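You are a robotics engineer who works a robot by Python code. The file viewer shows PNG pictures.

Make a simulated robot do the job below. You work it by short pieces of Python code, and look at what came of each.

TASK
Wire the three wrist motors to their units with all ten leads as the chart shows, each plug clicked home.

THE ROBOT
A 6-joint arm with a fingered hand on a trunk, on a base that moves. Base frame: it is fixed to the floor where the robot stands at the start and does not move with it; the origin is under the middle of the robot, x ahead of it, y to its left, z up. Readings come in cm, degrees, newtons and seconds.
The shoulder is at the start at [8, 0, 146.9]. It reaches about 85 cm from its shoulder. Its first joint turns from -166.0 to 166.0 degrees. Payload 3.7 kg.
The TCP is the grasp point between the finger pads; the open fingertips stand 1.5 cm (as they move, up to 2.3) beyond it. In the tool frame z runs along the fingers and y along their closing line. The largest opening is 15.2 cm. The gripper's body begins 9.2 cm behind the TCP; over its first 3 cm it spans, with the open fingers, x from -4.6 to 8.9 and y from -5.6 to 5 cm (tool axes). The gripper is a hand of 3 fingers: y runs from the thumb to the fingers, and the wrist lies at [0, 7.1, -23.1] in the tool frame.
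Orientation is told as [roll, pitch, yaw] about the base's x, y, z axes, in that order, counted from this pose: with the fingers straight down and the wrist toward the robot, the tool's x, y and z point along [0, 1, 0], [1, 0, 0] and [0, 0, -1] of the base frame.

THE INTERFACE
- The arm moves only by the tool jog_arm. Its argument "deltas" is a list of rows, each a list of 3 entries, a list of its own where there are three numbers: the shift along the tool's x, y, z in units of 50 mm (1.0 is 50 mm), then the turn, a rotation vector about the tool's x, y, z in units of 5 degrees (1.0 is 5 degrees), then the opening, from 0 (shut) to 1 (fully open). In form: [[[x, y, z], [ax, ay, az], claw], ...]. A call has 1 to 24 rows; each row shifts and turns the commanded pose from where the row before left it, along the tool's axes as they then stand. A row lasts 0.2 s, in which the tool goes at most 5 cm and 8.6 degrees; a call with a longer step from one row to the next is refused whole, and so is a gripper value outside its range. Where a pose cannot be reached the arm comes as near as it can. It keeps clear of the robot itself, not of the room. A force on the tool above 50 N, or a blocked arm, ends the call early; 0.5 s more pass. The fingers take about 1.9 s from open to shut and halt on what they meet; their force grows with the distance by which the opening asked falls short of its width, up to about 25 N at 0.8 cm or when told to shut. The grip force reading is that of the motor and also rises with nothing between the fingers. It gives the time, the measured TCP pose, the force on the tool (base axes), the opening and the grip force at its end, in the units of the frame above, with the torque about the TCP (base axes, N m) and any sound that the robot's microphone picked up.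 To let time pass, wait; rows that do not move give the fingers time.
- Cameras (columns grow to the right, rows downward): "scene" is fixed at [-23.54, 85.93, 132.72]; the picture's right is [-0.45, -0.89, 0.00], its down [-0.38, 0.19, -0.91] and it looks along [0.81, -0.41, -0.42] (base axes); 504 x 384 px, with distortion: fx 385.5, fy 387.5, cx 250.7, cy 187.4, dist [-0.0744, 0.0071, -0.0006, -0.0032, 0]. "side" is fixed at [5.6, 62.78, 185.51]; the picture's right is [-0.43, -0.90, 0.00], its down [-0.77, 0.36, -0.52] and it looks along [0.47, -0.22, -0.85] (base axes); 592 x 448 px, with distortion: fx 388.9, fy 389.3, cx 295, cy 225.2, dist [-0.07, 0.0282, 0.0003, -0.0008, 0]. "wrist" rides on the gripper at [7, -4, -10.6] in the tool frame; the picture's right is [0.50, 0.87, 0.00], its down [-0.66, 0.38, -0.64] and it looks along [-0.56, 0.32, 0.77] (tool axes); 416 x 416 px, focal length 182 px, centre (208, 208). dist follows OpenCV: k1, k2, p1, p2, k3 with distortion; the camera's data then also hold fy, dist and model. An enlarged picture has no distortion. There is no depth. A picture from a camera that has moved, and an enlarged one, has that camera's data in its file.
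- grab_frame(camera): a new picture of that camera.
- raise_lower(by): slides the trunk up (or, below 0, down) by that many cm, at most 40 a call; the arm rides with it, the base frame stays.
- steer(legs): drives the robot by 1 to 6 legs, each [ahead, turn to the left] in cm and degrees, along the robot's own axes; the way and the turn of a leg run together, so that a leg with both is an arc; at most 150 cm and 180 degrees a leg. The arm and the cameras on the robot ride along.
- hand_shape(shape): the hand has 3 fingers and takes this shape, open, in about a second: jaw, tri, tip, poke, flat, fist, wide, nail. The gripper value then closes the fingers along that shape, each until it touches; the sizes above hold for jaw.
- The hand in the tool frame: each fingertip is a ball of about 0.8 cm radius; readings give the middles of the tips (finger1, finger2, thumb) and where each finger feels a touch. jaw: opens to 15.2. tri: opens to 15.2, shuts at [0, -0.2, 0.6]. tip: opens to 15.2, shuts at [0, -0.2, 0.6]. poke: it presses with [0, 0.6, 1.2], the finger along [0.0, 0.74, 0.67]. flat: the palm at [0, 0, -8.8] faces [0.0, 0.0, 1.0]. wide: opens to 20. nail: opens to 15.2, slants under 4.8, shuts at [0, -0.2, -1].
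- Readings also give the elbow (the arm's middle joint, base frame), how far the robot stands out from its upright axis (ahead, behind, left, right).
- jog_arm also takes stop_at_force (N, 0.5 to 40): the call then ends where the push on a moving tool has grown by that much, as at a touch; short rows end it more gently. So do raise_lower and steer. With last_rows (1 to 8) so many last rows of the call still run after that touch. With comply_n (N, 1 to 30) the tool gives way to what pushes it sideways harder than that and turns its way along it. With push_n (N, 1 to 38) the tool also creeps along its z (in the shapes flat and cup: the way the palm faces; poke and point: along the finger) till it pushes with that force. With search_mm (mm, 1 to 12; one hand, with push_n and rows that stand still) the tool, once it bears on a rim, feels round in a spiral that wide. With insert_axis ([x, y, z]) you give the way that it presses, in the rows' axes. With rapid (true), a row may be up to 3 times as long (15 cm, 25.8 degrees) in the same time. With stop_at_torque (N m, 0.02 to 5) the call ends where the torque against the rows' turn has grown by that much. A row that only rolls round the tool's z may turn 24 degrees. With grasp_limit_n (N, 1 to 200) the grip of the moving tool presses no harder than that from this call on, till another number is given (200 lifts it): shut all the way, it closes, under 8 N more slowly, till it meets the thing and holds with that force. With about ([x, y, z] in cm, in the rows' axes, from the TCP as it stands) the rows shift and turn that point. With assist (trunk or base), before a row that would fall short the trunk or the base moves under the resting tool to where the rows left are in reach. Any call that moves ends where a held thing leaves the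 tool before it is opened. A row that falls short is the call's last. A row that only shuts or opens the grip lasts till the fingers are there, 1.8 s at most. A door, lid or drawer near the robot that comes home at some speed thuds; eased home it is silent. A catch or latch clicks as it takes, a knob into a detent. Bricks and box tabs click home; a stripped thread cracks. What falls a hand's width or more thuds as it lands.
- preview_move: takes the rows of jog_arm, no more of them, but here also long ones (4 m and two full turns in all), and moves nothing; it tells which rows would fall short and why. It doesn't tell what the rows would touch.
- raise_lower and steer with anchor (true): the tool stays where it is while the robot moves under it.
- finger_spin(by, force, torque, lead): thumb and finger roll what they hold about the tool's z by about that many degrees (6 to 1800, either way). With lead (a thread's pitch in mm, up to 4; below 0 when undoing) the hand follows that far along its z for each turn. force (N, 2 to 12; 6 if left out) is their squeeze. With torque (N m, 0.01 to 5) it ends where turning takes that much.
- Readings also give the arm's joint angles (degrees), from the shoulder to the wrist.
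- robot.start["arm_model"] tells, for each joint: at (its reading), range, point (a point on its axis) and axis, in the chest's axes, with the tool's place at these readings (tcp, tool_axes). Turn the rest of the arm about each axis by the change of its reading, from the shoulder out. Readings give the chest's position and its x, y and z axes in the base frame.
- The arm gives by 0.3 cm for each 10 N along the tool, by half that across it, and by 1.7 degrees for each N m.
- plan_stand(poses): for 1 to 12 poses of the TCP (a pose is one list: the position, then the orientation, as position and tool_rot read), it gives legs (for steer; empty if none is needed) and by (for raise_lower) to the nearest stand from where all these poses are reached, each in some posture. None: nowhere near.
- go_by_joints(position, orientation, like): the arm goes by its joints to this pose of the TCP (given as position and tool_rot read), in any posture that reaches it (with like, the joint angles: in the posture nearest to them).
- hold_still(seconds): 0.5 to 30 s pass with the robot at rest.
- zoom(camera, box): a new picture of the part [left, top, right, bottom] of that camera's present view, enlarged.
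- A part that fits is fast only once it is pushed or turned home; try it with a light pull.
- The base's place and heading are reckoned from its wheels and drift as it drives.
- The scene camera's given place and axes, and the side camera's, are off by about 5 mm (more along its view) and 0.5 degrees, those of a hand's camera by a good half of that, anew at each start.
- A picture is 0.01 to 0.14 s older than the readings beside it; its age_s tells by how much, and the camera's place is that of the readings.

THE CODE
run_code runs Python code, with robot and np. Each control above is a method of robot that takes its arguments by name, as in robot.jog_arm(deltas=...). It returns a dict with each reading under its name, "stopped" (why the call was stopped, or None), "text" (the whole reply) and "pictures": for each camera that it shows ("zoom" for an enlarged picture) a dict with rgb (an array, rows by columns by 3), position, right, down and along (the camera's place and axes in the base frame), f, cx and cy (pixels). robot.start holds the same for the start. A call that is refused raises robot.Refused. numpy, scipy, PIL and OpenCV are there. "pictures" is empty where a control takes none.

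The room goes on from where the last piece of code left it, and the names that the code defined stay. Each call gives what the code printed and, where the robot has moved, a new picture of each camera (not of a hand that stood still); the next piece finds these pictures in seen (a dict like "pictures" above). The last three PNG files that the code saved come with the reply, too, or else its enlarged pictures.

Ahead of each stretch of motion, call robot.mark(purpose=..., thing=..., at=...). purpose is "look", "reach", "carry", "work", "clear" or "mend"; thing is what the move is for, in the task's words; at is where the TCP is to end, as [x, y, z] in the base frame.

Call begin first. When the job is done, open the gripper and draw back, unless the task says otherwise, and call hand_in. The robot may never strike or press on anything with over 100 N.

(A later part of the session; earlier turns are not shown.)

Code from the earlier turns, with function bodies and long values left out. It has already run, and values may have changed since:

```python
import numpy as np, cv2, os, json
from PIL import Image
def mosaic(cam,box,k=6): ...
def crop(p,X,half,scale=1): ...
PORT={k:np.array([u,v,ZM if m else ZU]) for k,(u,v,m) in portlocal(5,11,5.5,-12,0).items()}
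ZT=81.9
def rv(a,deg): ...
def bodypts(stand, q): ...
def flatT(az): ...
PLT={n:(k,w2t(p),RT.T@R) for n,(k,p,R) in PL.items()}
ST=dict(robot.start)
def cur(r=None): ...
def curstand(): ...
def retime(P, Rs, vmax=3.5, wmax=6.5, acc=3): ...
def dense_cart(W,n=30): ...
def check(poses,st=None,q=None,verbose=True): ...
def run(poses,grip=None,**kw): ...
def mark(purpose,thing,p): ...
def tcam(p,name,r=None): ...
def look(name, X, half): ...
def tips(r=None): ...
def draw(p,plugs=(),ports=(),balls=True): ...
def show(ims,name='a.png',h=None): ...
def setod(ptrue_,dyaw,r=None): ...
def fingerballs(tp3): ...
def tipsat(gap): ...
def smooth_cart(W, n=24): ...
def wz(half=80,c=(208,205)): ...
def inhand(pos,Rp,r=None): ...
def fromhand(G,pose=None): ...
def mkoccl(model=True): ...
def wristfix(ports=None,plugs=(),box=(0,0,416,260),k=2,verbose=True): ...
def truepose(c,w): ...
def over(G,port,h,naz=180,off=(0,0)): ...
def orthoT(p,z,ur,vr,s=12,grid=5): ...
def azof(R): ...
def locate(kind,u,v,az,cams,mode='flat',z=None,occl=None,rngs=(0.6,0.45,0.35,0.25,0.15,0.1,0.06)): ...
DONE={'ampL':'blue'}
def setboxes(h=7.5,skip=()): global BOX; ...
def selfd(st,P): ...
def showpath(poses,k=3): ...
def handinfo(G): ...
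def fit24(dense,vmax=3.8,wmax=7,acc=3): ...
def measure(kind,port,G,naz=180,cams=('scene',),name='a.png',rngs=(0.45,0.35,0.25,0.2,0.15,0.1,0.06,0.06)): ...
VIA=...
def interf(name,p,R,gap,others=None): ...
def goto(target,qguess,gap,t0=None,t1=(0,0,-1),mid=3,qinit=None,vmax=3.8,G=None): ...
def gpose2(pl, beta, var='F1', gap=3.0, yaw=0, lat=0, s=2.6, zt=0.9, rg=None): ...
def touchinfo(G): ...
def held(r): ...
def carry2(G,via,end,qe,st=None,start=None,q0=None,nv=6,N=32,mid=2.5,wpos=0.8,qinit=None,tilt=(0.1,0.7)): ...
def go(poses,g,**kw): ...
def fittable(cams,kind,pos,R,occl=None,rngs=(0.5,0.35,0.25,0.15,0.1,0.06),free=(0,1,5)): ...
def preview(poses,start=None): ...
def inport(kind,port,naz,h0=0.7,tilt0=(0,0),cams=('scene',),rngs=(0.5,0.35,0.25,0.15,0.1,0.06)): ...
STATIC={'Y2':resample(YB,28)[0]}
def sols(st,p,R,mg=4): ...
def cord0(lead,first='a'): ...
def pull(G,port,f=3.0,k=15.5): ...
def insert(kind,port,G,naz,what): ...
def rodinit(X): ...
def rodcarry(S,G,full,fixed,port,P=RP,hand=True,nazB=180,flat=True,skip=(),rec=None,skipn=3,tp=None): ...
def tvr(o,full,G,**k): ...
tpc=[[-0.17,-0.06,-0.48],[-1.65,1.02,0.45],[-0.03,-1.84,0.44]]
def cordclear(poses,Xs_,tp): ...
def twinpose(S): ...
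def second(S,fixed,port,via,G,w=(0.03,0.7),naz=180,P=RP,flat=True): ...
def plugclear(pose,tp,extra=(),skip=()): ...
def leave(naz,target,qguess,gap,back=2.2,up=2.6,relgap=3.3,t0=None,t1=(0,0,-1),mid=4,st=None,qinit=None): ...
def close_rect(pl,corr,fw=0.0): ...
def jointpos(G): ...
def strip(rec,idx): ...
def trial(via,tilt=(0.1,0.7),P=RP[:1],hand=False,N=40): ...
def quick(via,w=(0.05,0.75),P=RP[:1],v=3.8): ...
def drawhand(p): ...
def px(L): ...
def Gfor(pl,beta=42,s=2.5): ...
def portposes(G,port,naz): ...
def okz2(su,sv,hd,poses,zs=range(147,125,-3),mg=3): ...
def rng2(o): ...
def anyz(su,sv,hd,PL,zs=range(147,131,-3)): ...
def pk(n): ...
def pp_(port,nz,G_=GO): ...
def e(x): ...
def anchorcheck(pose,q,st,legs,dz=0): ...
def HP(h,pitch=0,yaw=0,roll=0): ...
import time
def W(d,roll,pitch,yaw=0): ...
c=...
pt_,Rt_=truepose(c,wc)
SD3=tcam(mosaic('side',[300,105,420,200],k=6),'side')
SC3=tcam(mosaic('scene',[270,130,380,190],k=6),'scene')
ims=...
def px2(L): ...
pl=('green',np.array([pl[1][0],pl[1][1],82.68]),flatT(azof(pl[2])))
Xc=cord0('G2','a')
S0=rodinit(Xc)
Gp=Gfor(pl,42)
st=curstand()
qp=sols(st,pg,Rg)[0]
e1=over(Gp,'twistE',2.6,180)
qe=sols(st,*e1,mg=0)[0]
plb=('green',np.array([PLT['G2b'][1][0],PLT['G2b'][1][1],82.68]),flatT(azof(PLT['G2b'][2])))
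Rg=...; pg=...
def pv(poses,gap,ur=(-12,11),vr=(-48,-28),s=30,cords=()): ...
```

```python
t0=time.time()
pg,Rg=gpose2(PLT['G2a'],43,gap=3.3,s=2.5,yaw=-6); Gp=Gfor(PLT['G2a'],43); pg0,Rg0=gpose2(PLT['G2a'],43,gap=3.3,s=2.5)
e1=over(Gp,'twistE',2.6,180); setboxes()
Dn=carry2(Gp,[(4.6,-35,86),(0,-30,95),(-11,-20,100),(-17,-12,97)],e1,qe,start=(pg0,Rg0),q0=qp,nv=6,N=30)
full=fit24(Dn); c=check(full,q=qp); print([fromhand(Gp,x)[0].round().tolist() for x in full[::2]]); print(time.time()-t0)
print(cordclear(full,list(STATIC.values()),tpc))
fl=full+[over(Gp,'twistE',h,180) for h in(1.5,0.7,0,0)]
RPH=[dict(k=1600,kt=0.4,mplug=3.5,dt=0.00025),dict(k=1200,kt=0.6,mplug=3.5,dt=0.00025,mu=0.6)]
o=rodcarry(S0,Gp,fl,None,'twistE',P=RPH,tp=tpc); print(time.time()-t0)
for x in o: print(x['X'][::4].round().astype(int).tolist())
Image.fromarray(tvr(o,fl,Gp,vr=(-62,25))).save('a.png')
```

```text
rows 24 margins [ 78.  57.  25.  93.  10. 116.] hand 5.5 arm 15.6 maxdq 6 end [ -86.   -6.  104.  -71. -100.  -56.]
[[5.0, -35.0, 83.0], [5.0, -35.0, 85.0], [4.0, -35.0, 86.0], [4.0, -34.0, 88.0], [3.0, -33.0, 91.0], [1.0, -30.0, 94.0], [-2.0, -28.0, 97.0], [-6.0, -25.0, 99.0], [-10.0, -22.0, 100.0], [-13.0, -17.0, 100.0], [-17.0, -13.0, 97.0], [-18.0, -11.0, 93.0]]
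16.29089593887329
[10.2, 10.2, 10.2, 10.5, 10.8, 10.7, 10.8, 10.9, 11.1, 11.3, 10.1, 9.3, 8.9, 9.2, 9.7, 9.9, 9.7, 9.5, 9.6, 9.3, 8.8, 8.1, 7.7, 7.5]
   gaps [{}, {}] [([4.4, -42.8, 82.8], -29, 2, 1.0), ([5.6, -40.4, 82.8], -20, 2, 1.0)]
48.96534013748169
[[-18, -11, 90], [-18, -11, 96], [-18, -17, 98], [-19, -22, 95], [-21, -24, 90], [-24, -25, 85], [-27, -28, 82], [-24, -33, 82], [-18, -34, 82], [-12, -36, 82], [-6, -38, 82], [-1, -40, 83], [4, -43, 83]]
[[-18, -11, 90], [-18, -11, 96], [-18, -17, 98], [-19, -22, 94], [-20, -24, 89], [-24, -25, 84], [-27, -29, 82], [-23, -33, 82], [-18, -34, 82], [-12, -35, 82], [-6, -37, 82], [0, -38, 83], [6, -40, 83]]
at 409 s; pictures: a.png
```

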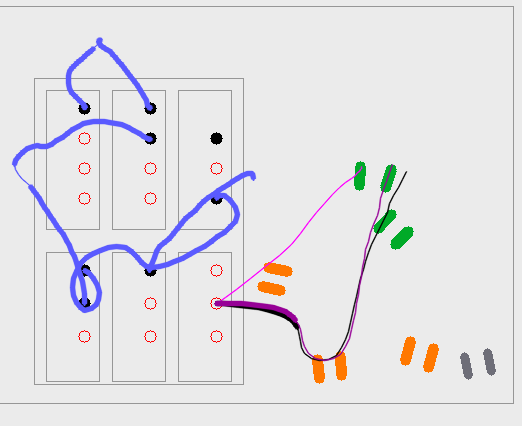

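```python
pg,Rg=gpose2(PLT['G2a'],43,gap=3.3,s=2.5,yaw=-8)
hov=(pg+np.array([-1.0,0.4,2.6]),Rg)
poses,c=goto(hov,qp,3.3,t0=(1,-0.2,0.1),t1=(0.5,0,-0.85),mid=7,vmax=4)
mark('reach','first plug of the green TWIST lead',pg)
if c and c['m']>2 and preview(poses): r=go(poses,np.full(len(poses),3.3/15.2))
```

```text
rows 26 margins [120.  52.   7. 114.   5.  75.] hand 7.7 arm 18.3 maxdq 7 end [ -9.  14.  71.  38. -66.  34.]
   [[-24, -29, 101], [-21, -30, 100], [-16, -31, 99], [-12, -31, 97], [-8, -32, 95], [-5, -33, 94], [-3, -34, 93], [-1, -34, 91], [2, -35, 87]]
   finger clearance 4.07
   preview: every row is in reach
t=410.4 tcp [-21.94 -29.96 100.73] F [-0.3  0.1 -0.5] gap 3.09 ff 0.1 q [ -38  -13  139  -45 -108  -87] zc 143.61 | joints allow a turn about the tool's z of: [10.0, -30.0]
   left [-0.19  0.26 -0.16] 0.14
t=415.5 tcp [  1.9  -34.57  86.56] F [0.7 0.1 0.1] gap 3.24 ff 0.1 q [-10  13  71  38 -66  34] zc 143.61 | joints allow a turn about the tool's z of: [90.0, -240.0]
   left [ 0.08 -0.03  0.13] 0.3
at 416 s; pictures: scene, wrist, side
```

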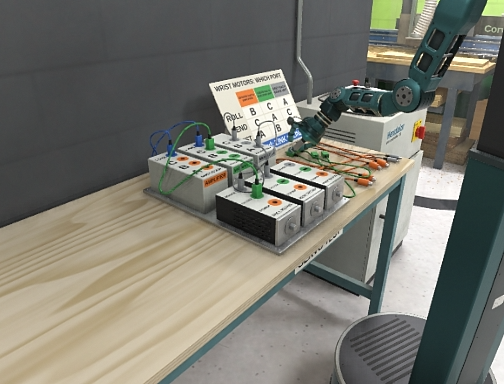

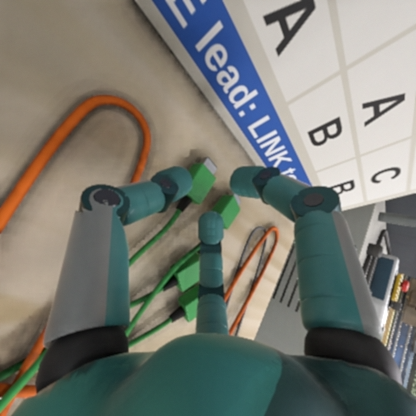

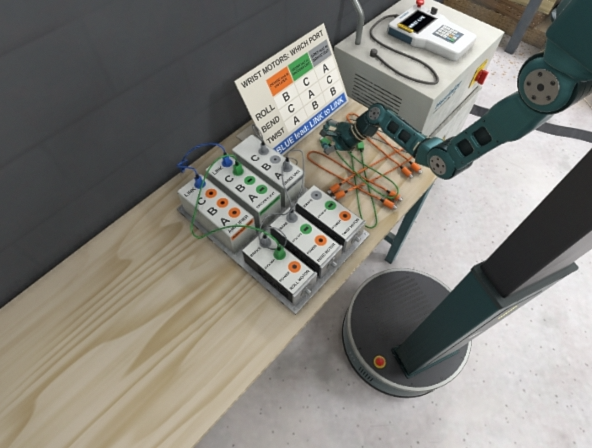

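```python
c,wc=wristfix(ports=[],plugs=[PLT[k] for k in('G2a','G2b','G3a','G3b')],box=(130,120,290,330),k=3)
pt_,Rt_=truepose(c,wc); corr=pt_-cur()[0]; print(corr.round(2))
Image.fromarray(draw(wc,[PLT[k] for k in('G2a','G2b','G3a','G3b')],[],False)).save('a.png')
```

```text
cam fix [ 0.45  0.24 -0.16 -0.06  0.69 -1.07] res 0.013 n 348
[ 0.17  0.17 -0.19]
at 416 s; pictures: a.png
```

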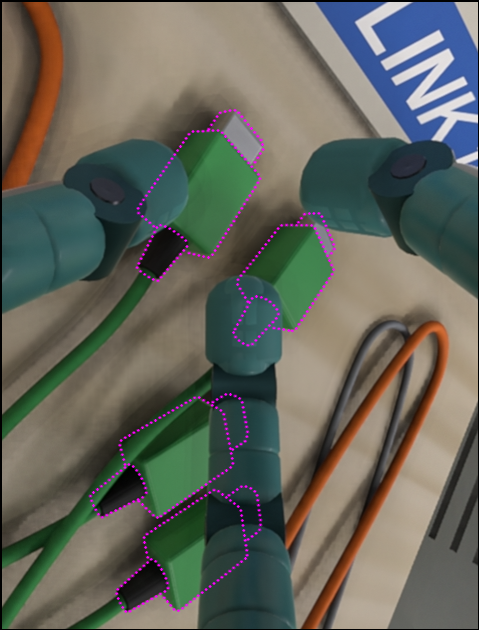

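```python
corr=np.r_[corr[:2],0]; tg=pg-corr
poses=retime(*smooth_cart([cur(),(tg+[-0.55,0.25,1.3],Rg),(tg+[-0.1,0.05,0.25],Rg)]),vmax=0.55,acc=1)+[(tg+[0,0,z],Rg) for z in(0.1,-0.05,-0.2,-0.35)]
r=run(poses,stop_at_force=3); print((cur()[0]-tg).round(2),(tips()+corr).round(2))
w=wz(75); show([w['rgb'],crop(look('scene',pg,6),pg,110,2)['rgb']],h=450)
```

```text
t=418.2 tcp [  2.87 -35.06  84.06] F [0.1 0.9 1.4] gap 3.32 ff 0.1 q [ -9  17  59  41 -61  28] zc 143.61 | touch: [-, -, [-0.45, -2.81, 1.55]] ; joints allow a turn about the tool's z of: [100.0, -240.0] ; stopped in row 9: the force on the tool changed by as much as was asked; the commanded pose now lies on the row's line, as far along as the tool got
   left [-0.07 -0.1  -0.32] 0.25
[ 0.07  0.1  -0.03] [[  5.06 -35.48  85.38]
 [  2.19 -36.92  82.69]
 [  3.13 -32.67  82.76]]
at 418 s; pictures: scene, wrist, side, a.png
```

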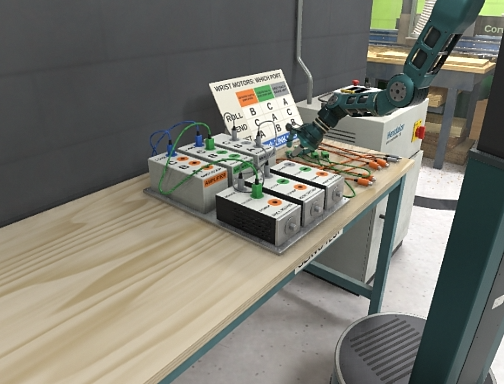

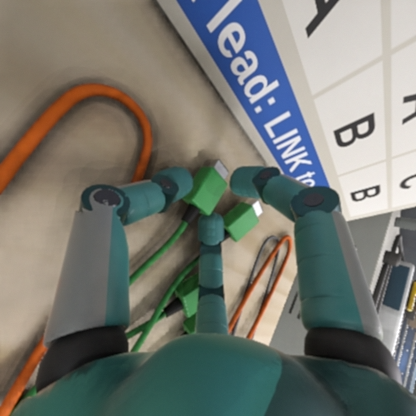

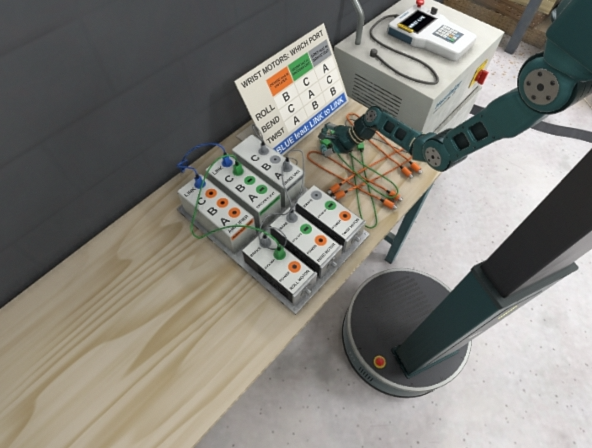

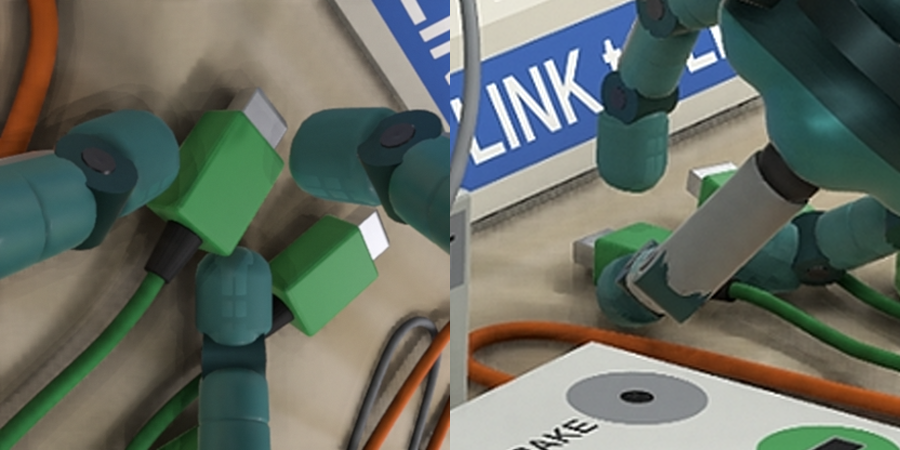

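```python
G=close_rect(PLT['G2a'],corr,fw=0.15)
```

```text
tips over table 0.83
t=419.4 tcp [  2.96 -35.15  83.96] F [-1.1 -0.   4.2] gap 2.56 ff 25.3 q [ -9  18  58  41 -60  28] zc 143.59 | touch: [[-0.45, -0.04, 0.39], [-1.39, 0.43, 0.33], [-0.11, -1.56, 0.48]] ; joints allow a turn about the tool's z of: [100.0, -240.0]
   left [ 0.06  0.08 -0.12] 0.2
[[-0.03, -0.02, -0.41], [-1.61, 0.97, 0.46], [-0.04, -1.88, 0.49]]
  fit moved [-0.16 -0.15  0.47] [-1.2 -0.6  2.8] res 0.016
  tips in plug frame [[0.06, 1.74, -2.99], [-1.63, 0.58, -3.18], [1.59, 0.37, -2.8]] beta 44
  touches in plug frame [[-0.21, 0.93, -2.7], [-1.04, 0.59, -3.26], [1.28, 0.46, -2.77]]
at 419 s; pictures: scene, wrist, side, a.png
```

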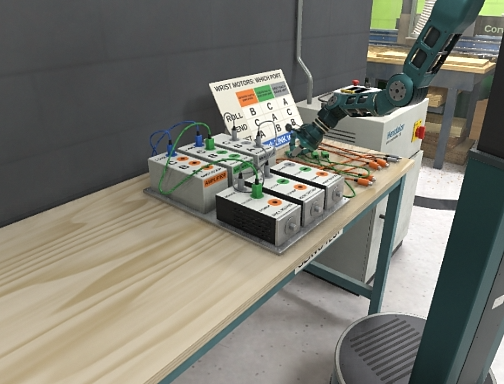

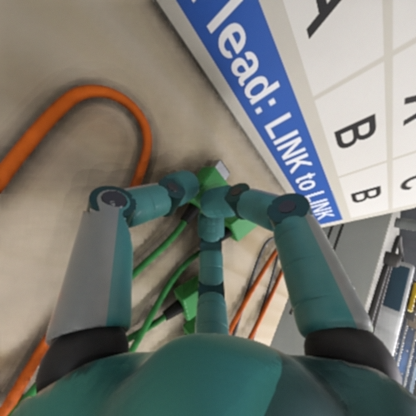

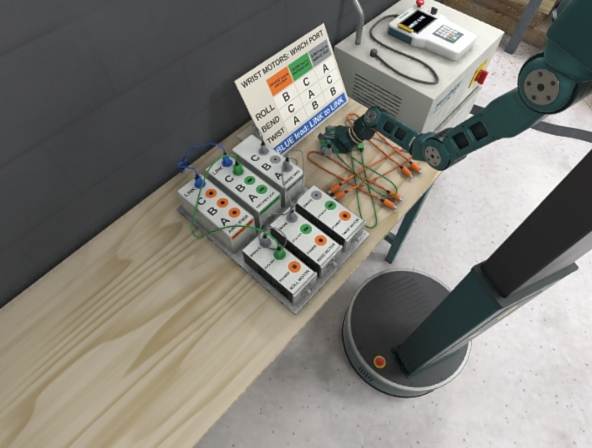

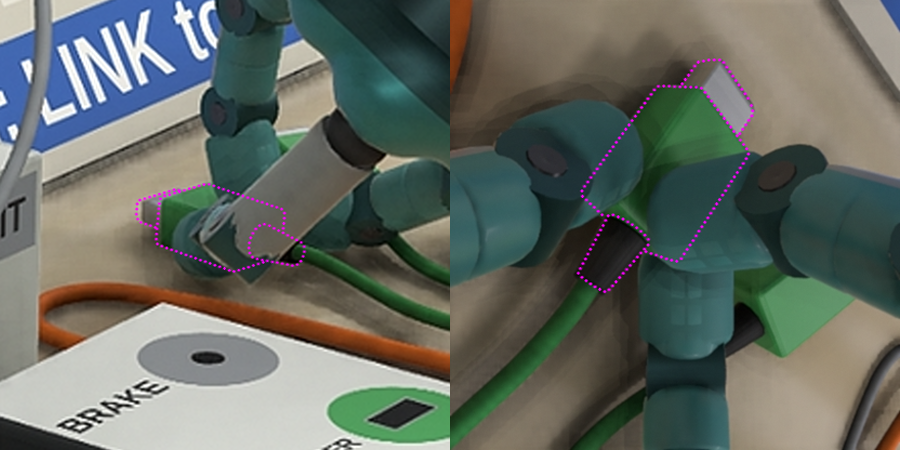

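```python
PLT.pop('G2a',None)
G=(G[0]-0.3*G[1][:,2]+0.1*G[1][:,1]+0.1*G[1][:,0],G[1]); handinfo(G)
e1=over(G,'twistE',2.7,180); setboxes(); a0=fromhand(G)[0]
Dn=carry2(G,[a0+[-0.4,0.2,3.3],(0,-30,95),(-11,-20,100),(-17,-12,97)],e1,qe,nv=6,N=30)
full=fit24(Dn); c=check(full); print(cordclear(full,list(STATIC.values()),tpc)); showpath(full,2)
mark('carry','first plug of the green TWIST lead to the TWIST motor ENCODER port',e1[0])
if c['m']>2 and preview(full):
    r=go(full,np.zeros(len(full)))
    if held(r): G,V=measure('green','twistE',G,180); handinfo(G)
```

```text
tips in plug frame [[-0.04, 1.64, -2.69], [-1.73, 0.48, -2.88], [1.49, 0.27, -2.5]] beta 44
  rows 24 margins [ 81.  52.  22.  97.  20. 120.] hand 5.4 arm 16.1 maxdq 6 end [-83. -10. 109. -67. -94. -52.]
[9.5, 9.3, 9.2, 9.3, 9.7, 10.2, 10.3, 10.5, 10.7, 11.2, 10.4, 9.6, 9.3, 9.5, 10.0, 10.0, 10.2, 9.9, 9.9, 9.8, 9.2, 8.4, 7.8, 7.8]
   [[3, -35, 84], [3, -35, 86], [2, -35, 88], [2, -34, 90], [1, -33, 93], [-2, -31, 96], [-4, -28, 99], [-8, -26, 101], [-11, -22, 102], [-15, -18, 102], [-18, -13, 100], [-19, -11, 96]]
   preview: every row is in reach
t=424.5 tcp [-18.83 -10.6   94.64] F [ 0.7 -0.9 -1.2] gap 2.26 ff 17.6 q [-84 -10 108 -67 -95 -52] zc 143.73 | touch: [[-0.34, -0.3, 0.49], [-1.46, 0.43, 0.52], [-0.22, -1.46, 0.57]] ; joints allow a turn about the tool's z of: [240.0, -90.0]
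   left [-0.05 -0.3   0.32] 0.44
cam fix [ 0.15  0.13 -0.2   0.64 -0.24 -0.03] res 0.003 n 180
  fit moved [-0.32 -0.3  -0.13] [ 7.  -4.1 -2.6] res 0.007
  true-reading [ 0.17  0.17 -0.07] plug-port [0.53 0.79 2.46] tilt/yaw [ 4.3 -7.1  2.3]
  tips in plug frame [[0.1, 1.78, -2.93], [-1.52, 0.43, -2.74], [1.8, 0.43, -2.56]] beta 37
at 424 s; pictures: scene, wrist, side, a.png
```

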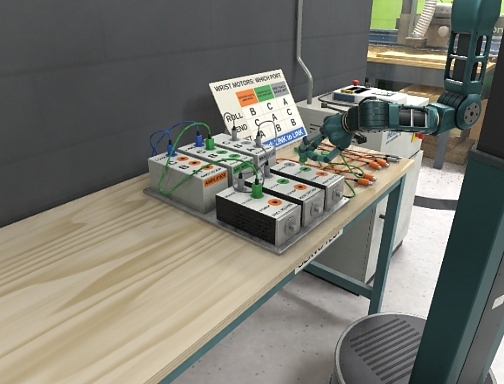

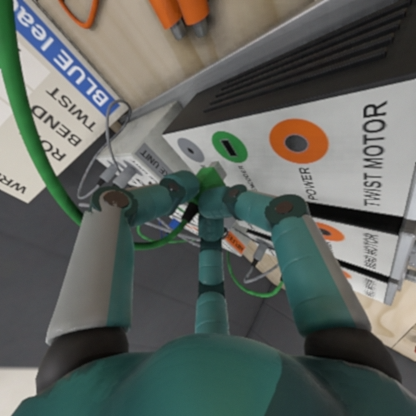

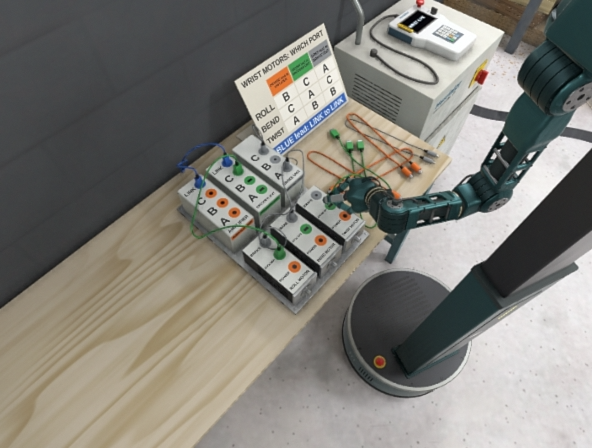

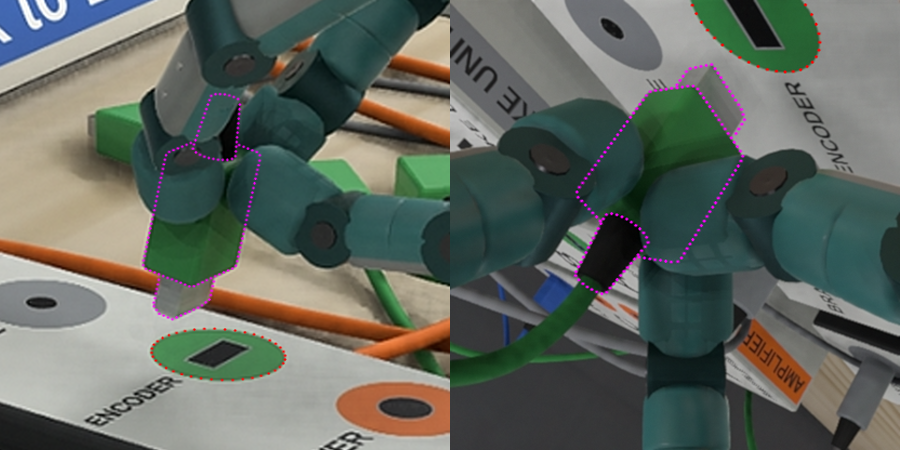

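```python
def approach(G,port,naz,h=1.55,vmax=0.6,wmax=4):
    poses=retime(*dense_cart([cur(),over(G,port,h,naz)]),vmax=vmax,wmax=wmax,acc=1); c=check(poses+[over(G,port,-0.3,naz)])
    if c is None or c['m']<2: print('LIMIT'); return False
    run(poses); return True
mark('carry','first plug of the green TWIST lead into the TWIST motor ENCODER port',over(G,'twistE',0,180)[0])
if approach(G,'twistE',180):
    ok=insert('green','twistE',G,180,'green plug at the TWIST motor ENCODER port'); print(ok)
    pos,Rp,dc_=inport('green','twistE',180,0.0 if ok else 1.0,rngs=(0.3,0.25,0.15,0.1,0.06))
```

```text
rows 4 margins [ 81.  58.  39.  98.  15. 112.] hand 6.6 arm 14.8 maxdq 4 end [-82.  -6. 103. -64. -98. -56.]
t=425.5 tcp [-18.95 -11.32  94.24] F [0.7 0.1 0.2] gap 2.2 ff 18.2 q [ -81   -6  108  -64 -100  -61] zc 143.73 | touch: [[-0.37, -0.27, 0.51], [-1.43, 0.47, 0.49], [-0.19, -1.54, 0.57]] ; joints allow a turn about the tool's z of: [30.0, -90.0]
   left [-0.12  0.18 -0.27] 0.47
t=427.3 tcp [-19.17 -11.08  93.38] F [ 0.3 -0.4 -1. ] gap 2.22 ff 23.5 q [-82  -6 105 -65 -99 -59] zc 143.73 | touch: [[-0.42, -0.33, 0.51], [-1.38, 0.46, 0.49], [-0.14, -1.48, 0.59]] ; joints allow a turn about the tool's z of: [30.0, -100.0] ; stopped in row 6: the force on the tool changed by as much as was asked; the commanded pose now lies on the row's line, as far along as the tool got
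   left [ 0.1  -0.06 -0.41] 0.34
   plug-port [-0.09  0.05  0.97]
   NOT ENTERED
t=429.5 tcp [-18.97 -11.1   92.78] F [ 0.6 -1.8  3.3] gap 2.3 ff 25.3 q [-82  -6 104 -65 -99 -57] zc 143.72 | touch: [[-0.55, -0.15, 0.51], [-1.37, 0.47, 0.5], [-0.2, -1.5, 0.52]] ; joints allow a turn about the tool's z of: [40.0, -100.0] ; stopped in row 9: the force on the tool changed by as much as was asked; the commanded pose now lies on the row's line, as far along as the tool got
   left [-0.28  0.01 -1.07] 0.43
NO SNAP
False
cam fix [ 0.28  0.1  -0.13  0.11 -0.06  0.03] res 0.007 n 191
  h 1.11 tilt [-1.5 -1.3] off [-0.   -0.01] top leans [-0.02  0.03] res 0.010 true-reading [ 0.28  0.12 -0.1 ]
at 430 s; pictures: scene, wrist, side, a.png
```

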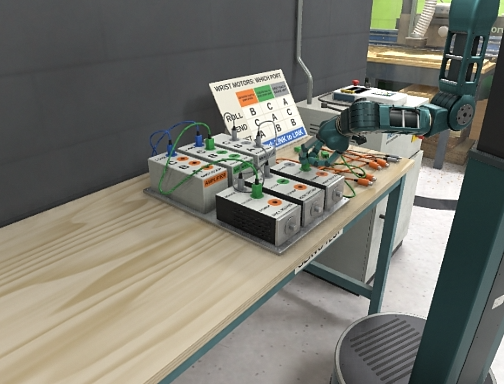

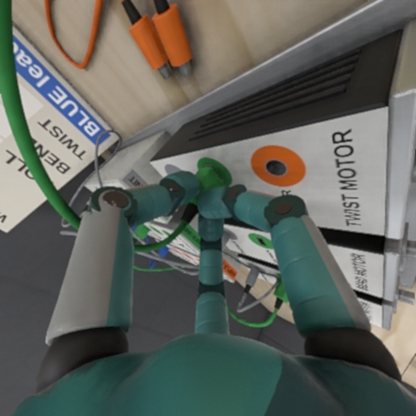

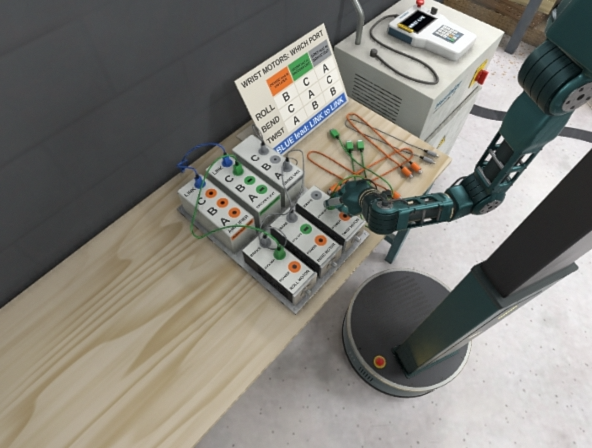

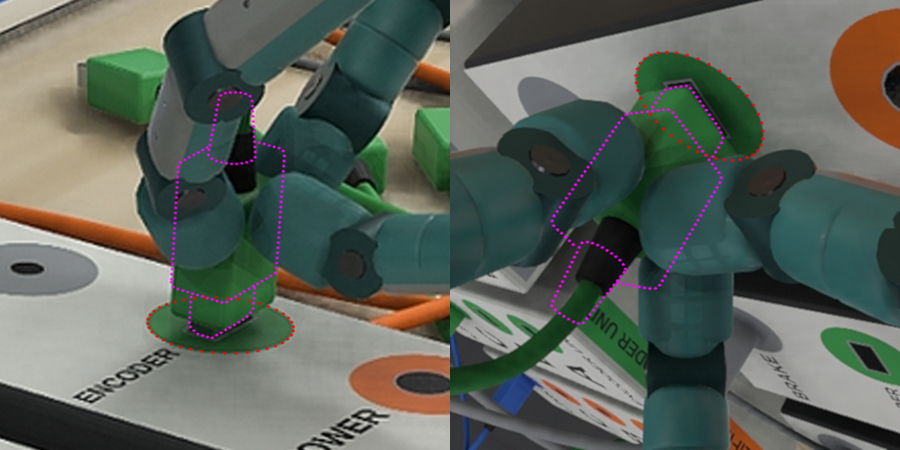

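```python
pos,Rp,dc_=inport('green','twistE',180,0.38,rngs=(0.3,0.25,0.15,0.1,0.06))
G2_=inhand(pos,Rp); handinfo(G2_); touchinfo(G2_); print((fromhand(G)[0]-PORT['twistE']).round(2), ST['moment'], ST['force'])
```

```text
cam fix [ 0.28  0.1  -0.13  0.11 -0.05  0.03] res 0.007 n 191
  h 0.41 tilt [-1.4 -2.5] off [-0.03  0.02] top leans [-0.04  0.02] res 0.006 true-reading [ 0.28  0.12 -0.1 ]
  tips in plug frame [[0.28, 1.42, -2.96], [-1.35, 0.21, -2.74], [1.86, 0.25, -2.56]] beta 35
  touches in plug frame [[0.05, 0.56, -2.45], [-0.87, 0.22, -2.75], [1.41, 0.27, -2.56]]
[0.12 0.04 0.38] [-0.05, -0.07, 0.01] [1.2, -1.5, 3.3]
at 430 s; pictures: a.png
```

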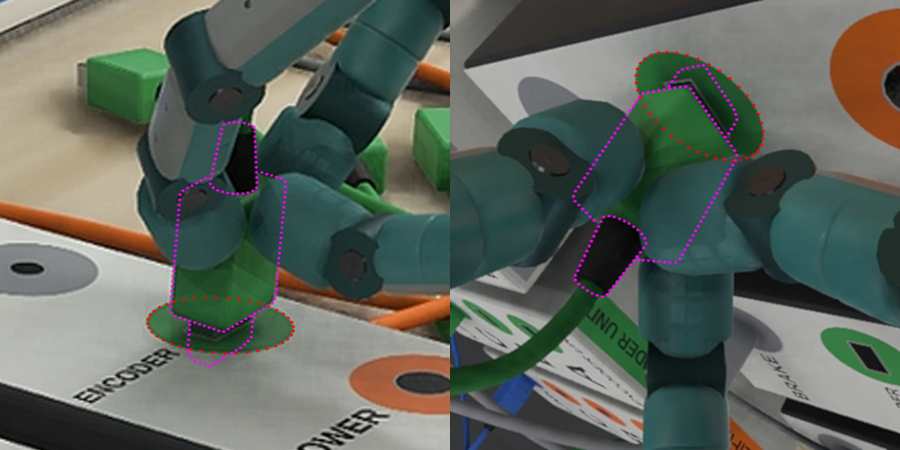

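```python
p,R=cur(); mark('work','press green plug at the TWIST motor ENCODER port home',p-[0,0,0.4])
r=run([(p+[-0.012*i,-0.008*i,-0.17*i],R) for i in range(1,9)],stop_at_force=13)
pos,Rp,dc_=inport('green','twistE',180,0.05 if 'snap' in r['text'] else 0.35,rngs=(0.3,0.25,0.15,0.1,0.06))
```

```text
t=431.3 tcp [-19.19 -11.08  92.65] F [ 2.2 -2.6 -0.4] gap 2.31 ff 24.9 q [-83  -6 104 -65 -99 -57] zc 143.71 | touch: [[-0.56, -0.22, 0.49], [-1.41, 0.57, 0.44], [-0.25, -1.44, 0.5]] ; joints allow a turn about the tool's z of: [40.0, -100.0] ; stopped in row 6: the force on the tool changed by as much as was asked; the commanded pose now lies on the row's line, as far along as the tool got
   left [ 0.12 -0.09 -1.23] 0.39
cam fix [ 0.28  0.03 -0.18  0.2  -0.24  0.04] res 0.007 n 188
  h 0.26 tilt [-1.3 -2.3] off [-0.03  0.03] top leans [-0.04  0.02] res 0.008 true-reading [ 0.3   0.06 -0.11]
at 431 s; pictures: scene, wrist, side, a.png
```

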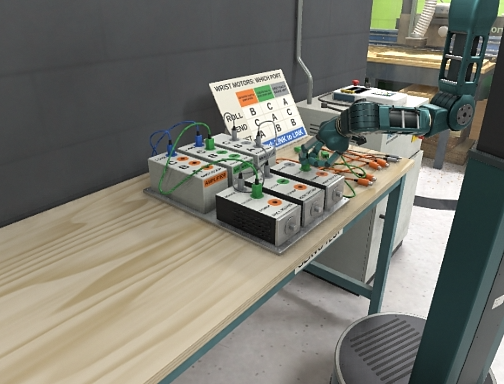

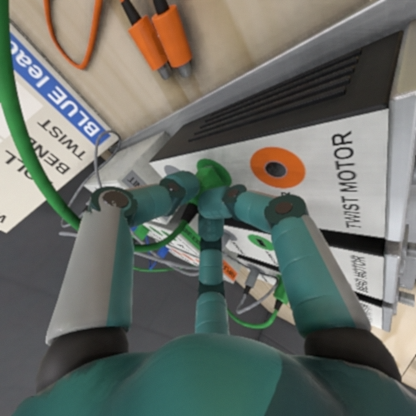

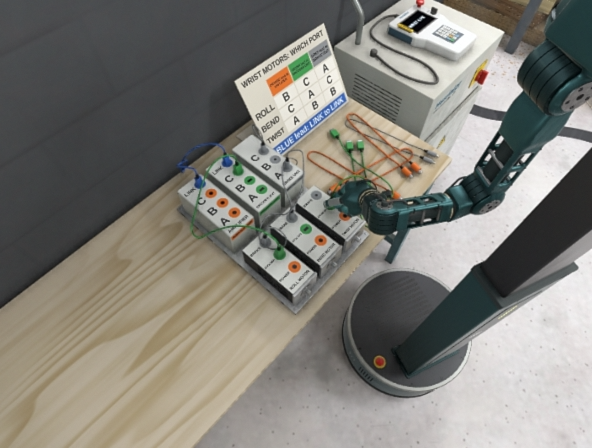

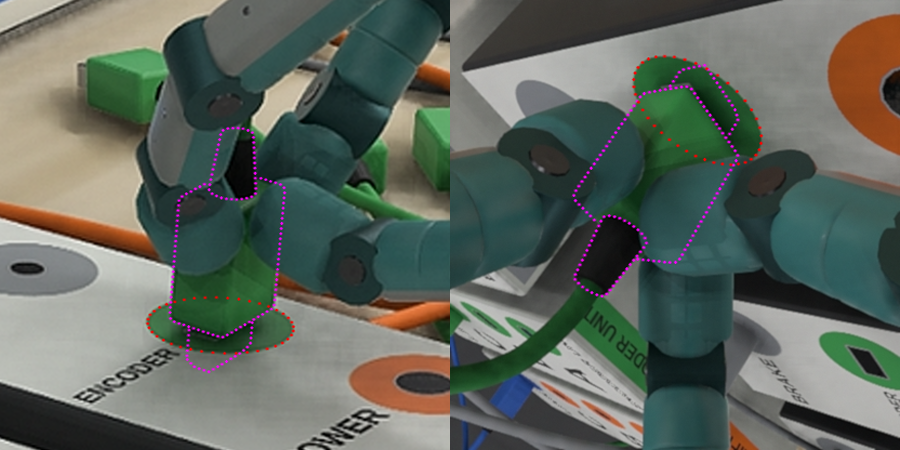

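```python
p,R=cur()
r=run([(p+np.array([0.17,-0.15,0])*min(1,i/2.5)+[0,0,-0.16*i],R) for i in range(1,10)],stop_at_force=17)
pos,Rp,dc_=inport('green','twistE',180,0.05 if 'snap' in r['text'] else 0.25,rngs=(0.3,0.25,0.15,0.1,0.06))
```

```text
t=433.6 tcp [-19.05 -11.15  92.44] F [ 0.9 -0.6  3.6] gap 2.35 ff 25.4 q [-82  -6 103 -65 -98 -56] zc 143.71 | touch: [[-0.49, -0.25, 0.52], [-1.38, 0.44, 0.49], [-0.15, -1.53, 0.48]] ; joints allow a turn about the tool's z of: [40.0, -90.0] ; heard: snap ; stopped in row 9: the force on the tool changed by as much as was asked; the commanded pose now lies on the row's line, as far along as the tool got
   left [ 0.04 -0.08 -1.23] 0.23
cam fix [ 0.2   0.2  -0.13  0.14 -0.12  0.04] res 0.008 n 179
  h 0.01 tilt [-0.1  0. ] off [-0.02  0.03] top leans [0. 0.] res 0.007 true-reading [ 0.21  0.22 -0.09]
at 434 s; pictures: scene, wrist, side, a.png
```

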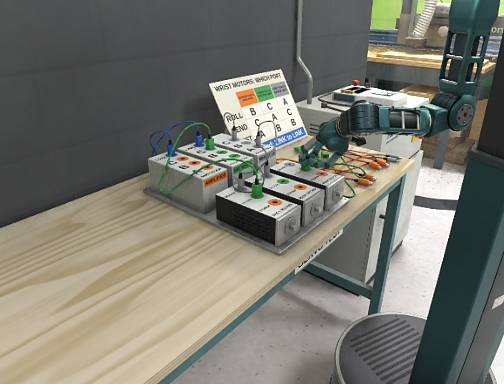

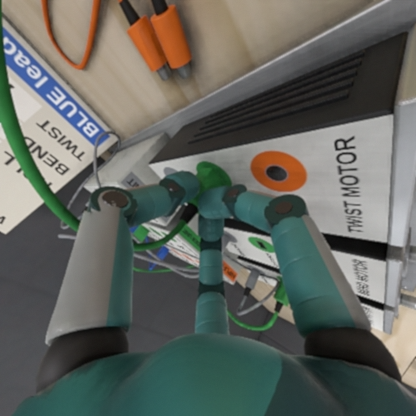

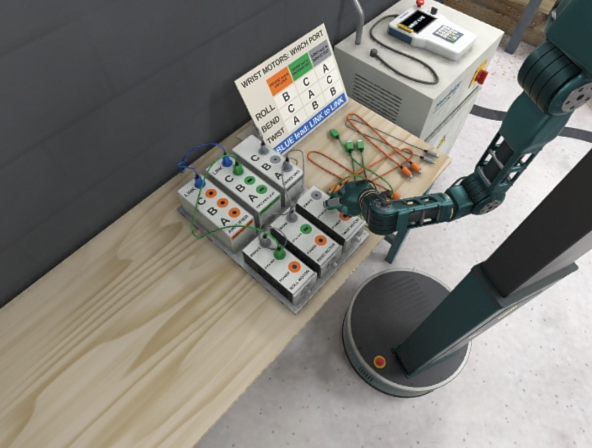

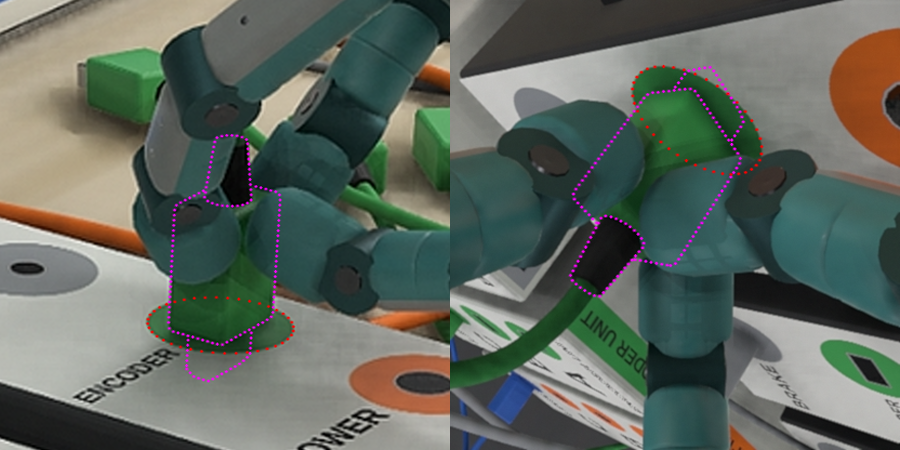

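```python
mark('work','light pull on green plug at the TWIST motor ENCODER port',cur()[0]+[0,0,0.2]); r=pull(G,'twistE')
DONE['twistE']='green'
SD3=tcam(mosaic('side',[305,110,420,235],k=6),'side'); SC3=tcam(mosaic('scene',[275,105,385,190],k=6),'scene'); show([SD3['rgb'],SC3['rgb']],h=700)
Pp,Rr=cur(); print((fingerballs(ST['fingertips'])[[0,6,11,12,18,23,24,30,35],:3]@Rr.T+Pp).round(1))
```

```text
t=434.5 tcp [-19.02 -11.13  92.43] F [-0.2 -0.1 -3.5] gap 2.25 ff 24.9 q [-82  -6 104 -64 -98 -58] zc 143.72 | touch: [[-0.51, -0.21, 0.52], [-1.4, 0.49, 0.5], [-0.22, -1.44, 0.59]] ; joints allow a turn about the tool's z of: [40.0, -90.0]
   left [-0.04 -0.02  0.44] 0.79
   pull 3.5 N, hand rose -0.01 of 0.43
[[-19.4 -11.2  92.8]
 [-24.  -11.2  93. ]
 [-28.1 -11.3  97.5]
 [-17.9  -9.4  92.9]
 [-19.2  -7.3  96.8]
 [-23.   -7.9 101.5]
 [-18.  -13.   92.7]
 [-19.4 -15.2  96.5]
 [-23.  -15.2 101.1]]
at 434 s; pictures: scene, wrist, side, a.png
```

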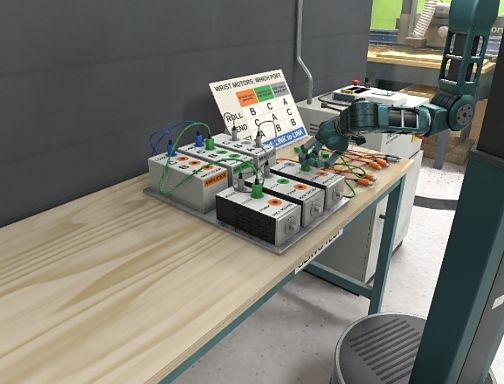

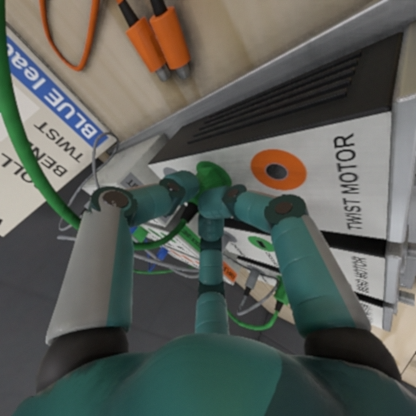

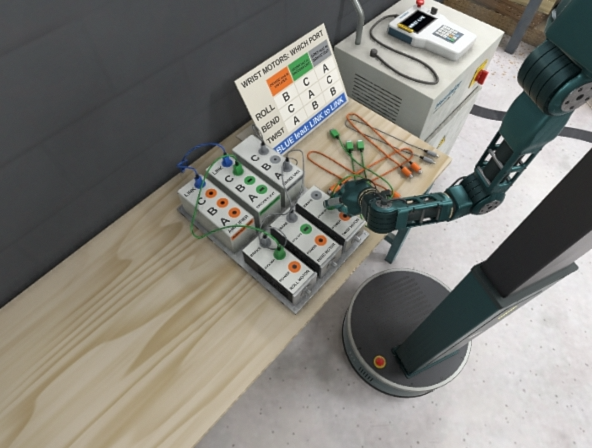

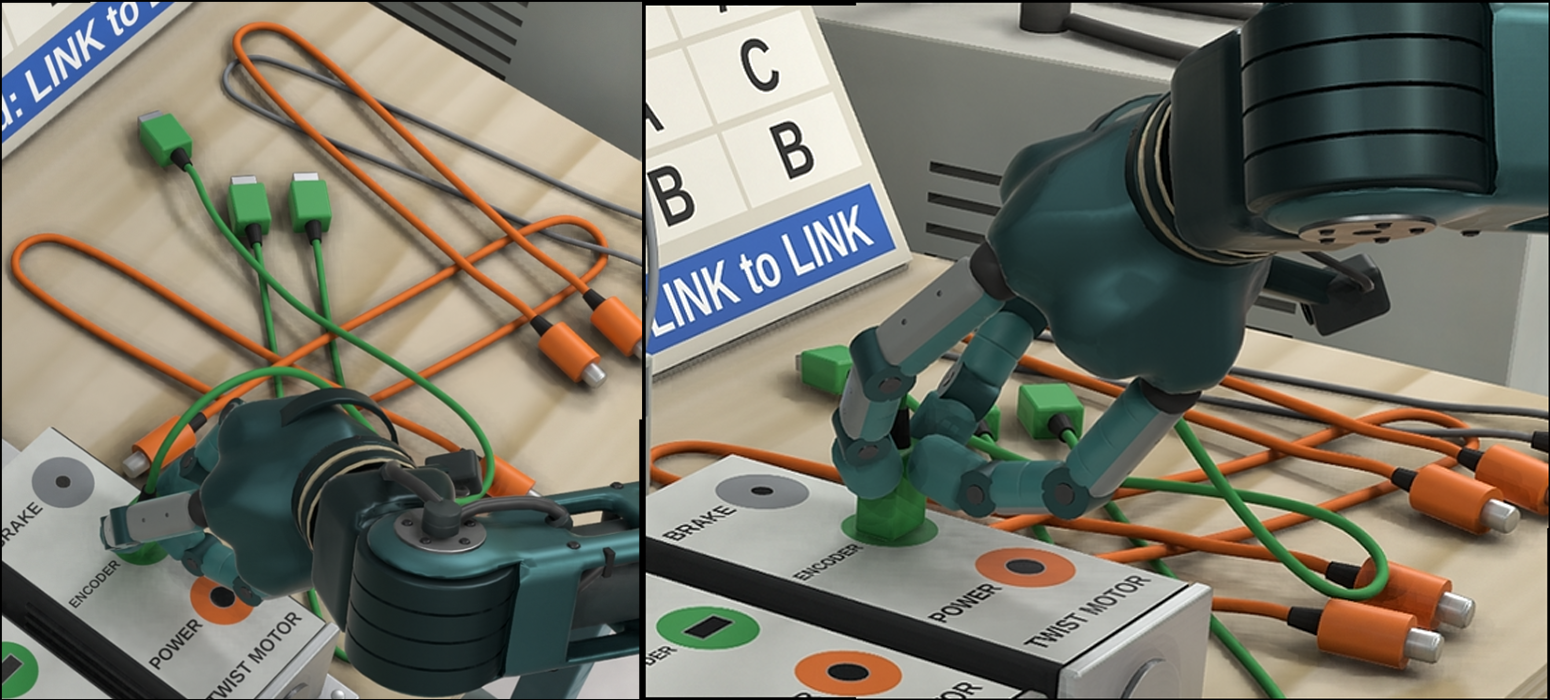

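```python
pl2,ov=locate('green',4.7,-40.3,-20,[SD3],mode='free'); 
pl2,e_=fittable([crop(SD3,pl2[1],120)],'green',np.array([pl2[1][0],pl2[1][1],82.68]),flatT(azof(pl2[2]))); print(pl2[1].round(2),azof(pl2[2]),e_); PLT['G2b']=pl2
p,R=cur(); setboxes(skip=('twistE',))
D=smooth_cart([W((-0.15,0,0.6),0,0),W((-2.3,0.2,2.5),0,0),W((-5.5,0.6,5.5),0,2),W((-6.5,0.5,9),3,4)])
ps=retime(*D,vmax=2.2,wmax=7,acc=2); c=check(ps); print(c['Q'].round().astype(int).tolist())
print([ (selfd(curstand(),bodypts(curstand(),q)[0])-bodypts(curstand(),q)[1]).min().round(1) for q in c['Q']])
```

```text
green [  5.85 -41.95  81.32] az -24.0 pitch -6.7 roll 0.8 res 0.010
[  6.1  -42.14  82.68] -18.826338595463973 0.03353855337893142
  rows 6 margins [ 66.  57.  24.  90.  -4. 107.] hand 8.2 arm 16.6 maxdq 4 end [ -98.   -8.  123.  -74. -119.  -65.]
[[-84, -7, 107, -65, -101, -59], [-87, -8, 111, -66, -105, -60], [-92, -8, 114, -68, -110, -60], [-95, -9, 118, -70, -114, -62], [-97, -9, 121, -73, -117, -63], [-98, -8, 123, -74, -119, -65]]
[np.float64(7.4), np.float64(7.4), np.float64(7.5), np.float64(7.4), np.float64(7.0), np.float64(6.9)]
at 434 s; pictures: none, as the robot has not moved
```

```python
R0=flatT(-21)@rv([1,0,0],9)
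pl2,e_=fittable([crop(SD3,np.array([4,-40,82.7]),120),crop(SC3,np.array([4,-40,82.7]),90)],'green',np.array([4.67,-40.3,82.67]),R0,occl=mkoccl(),free=(0,1,3,4,5)); print(pl2[1].round(2),azof(pl2[2]),pl2[2].round(2),e_); PLT['G2b']=pl2
show([draw(crop(SD3,pl2[1],100,2),[pl2],[],False),draw(crop(SC3,pl2[1],80,2),[pl2],[],False)],h=400)
D=smooth_cart([W((-0.15,0,0.6),0,0),W((-2.3,0.2,2.5),0,0,2),W((-5.5,0.8,5.5),0,3,10),W((-6.3,1,9.5),3,6,19)])
ps=retime(*D,vmax=2.2,wmax=7,acc=2); c=check(ps); print(c['Q'].round().astype(int).tolist())
print([(fingerballs(tipsat(3.3))[[24,31,35],:3]@x[1].T+x[0]).round().astype(int).tolist() for x in ps])
```

```text
[  5.06 -40.82  82.67] -24.675992771236757 [[ 0.42  0.12  0.9 ]
 [ 0.91 -0.06 -0.41]
 [-0.    0.99 -0.14]] 0.00844431462292125
  rows 7 margins [ 67.  48.  16.  95.  11. 104.] hand 8.1 arm 16.5 maxdq 5 end [ -97.  -18.  131.  -69. -100.  -68.]
[[-83, -7, 107, -64, -100, -59], [-86, -9, 111, -65, -102, -61], [-90, -11, 115, -66, -104, -62], [-94, -13, 119, -68, -104, -63], [-96, -16, 124, -69, -102, -65], [-97, -17, 129, -69, -101, -67], [-97, -18, 131, -69, -100, -68]]
[[[-19, -13, 94], [-20, -16, 99], [-24, -15, 102]], [[-20, -13, 95], [-22, -16, 100], [-25, -15, 104]], [[-21, -13, 97], [-23, -16, 101], [-27, -15, 105]], [[-23, -13, 98], [-24, -15, 102], [-28, -15, 106]], [[-23, -12, 100], [-25, -15, 104], [-29, -15, 107]], [[-23, -12, 101], [-25, -15, 106], [-29, -16, 109]], [[-23, -12, 102], [-25, -15, 107], [-29, -16, 110]]]
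at 434 s; pictures: a.png
```

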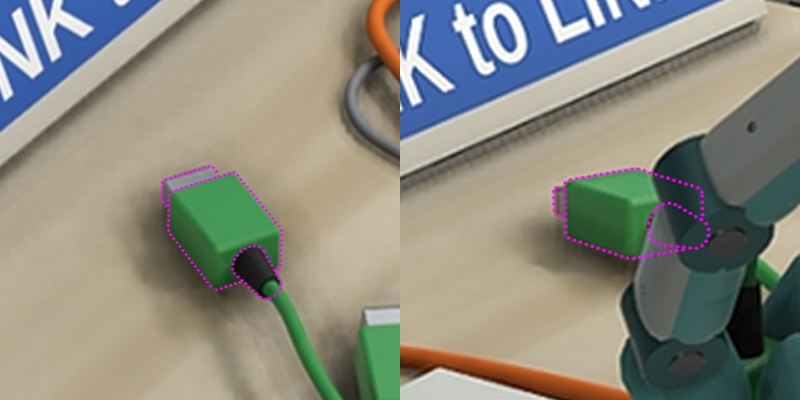

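```python
mark('clear','let go of the green plug at the TWIST motor ENCODER port',ps[-1][0])
off=np.array([0,0,-0.4])
poses=[(p+off,R),(p+[-0.15,0,0.6]+off,R)]+[(a_+off,b_) for a_,b_ in ps]
if preview(poses): r=run(poses,grip=np.r_[3.0,[3.3]*(len(poses)-1)]/15.2)
SD3=tcam(mosaic('side',[305,110,420,235],k=6),'side'); SC3=tcam(mosaic('scene',[275,95,385,190],k=6),'scene'); show([SD3['rgb'],SC3['rgb']],h=700)
```

```text
preview: every row is in reach
t=436.8 tcp [-25.39 -10.29 101.77] F [-1.  -0.9 -0.1] gap 3.37 ff 0.0 q [ -97  -18  131  -69 -100  -68] zc 143.73 | joints allow a turn about the tool's z of: [30.0, -80.0]
   left [ 0.07  0.16 -0.24] 0.14
at 437 s; pictures: scene, wrist, side, a.png
```

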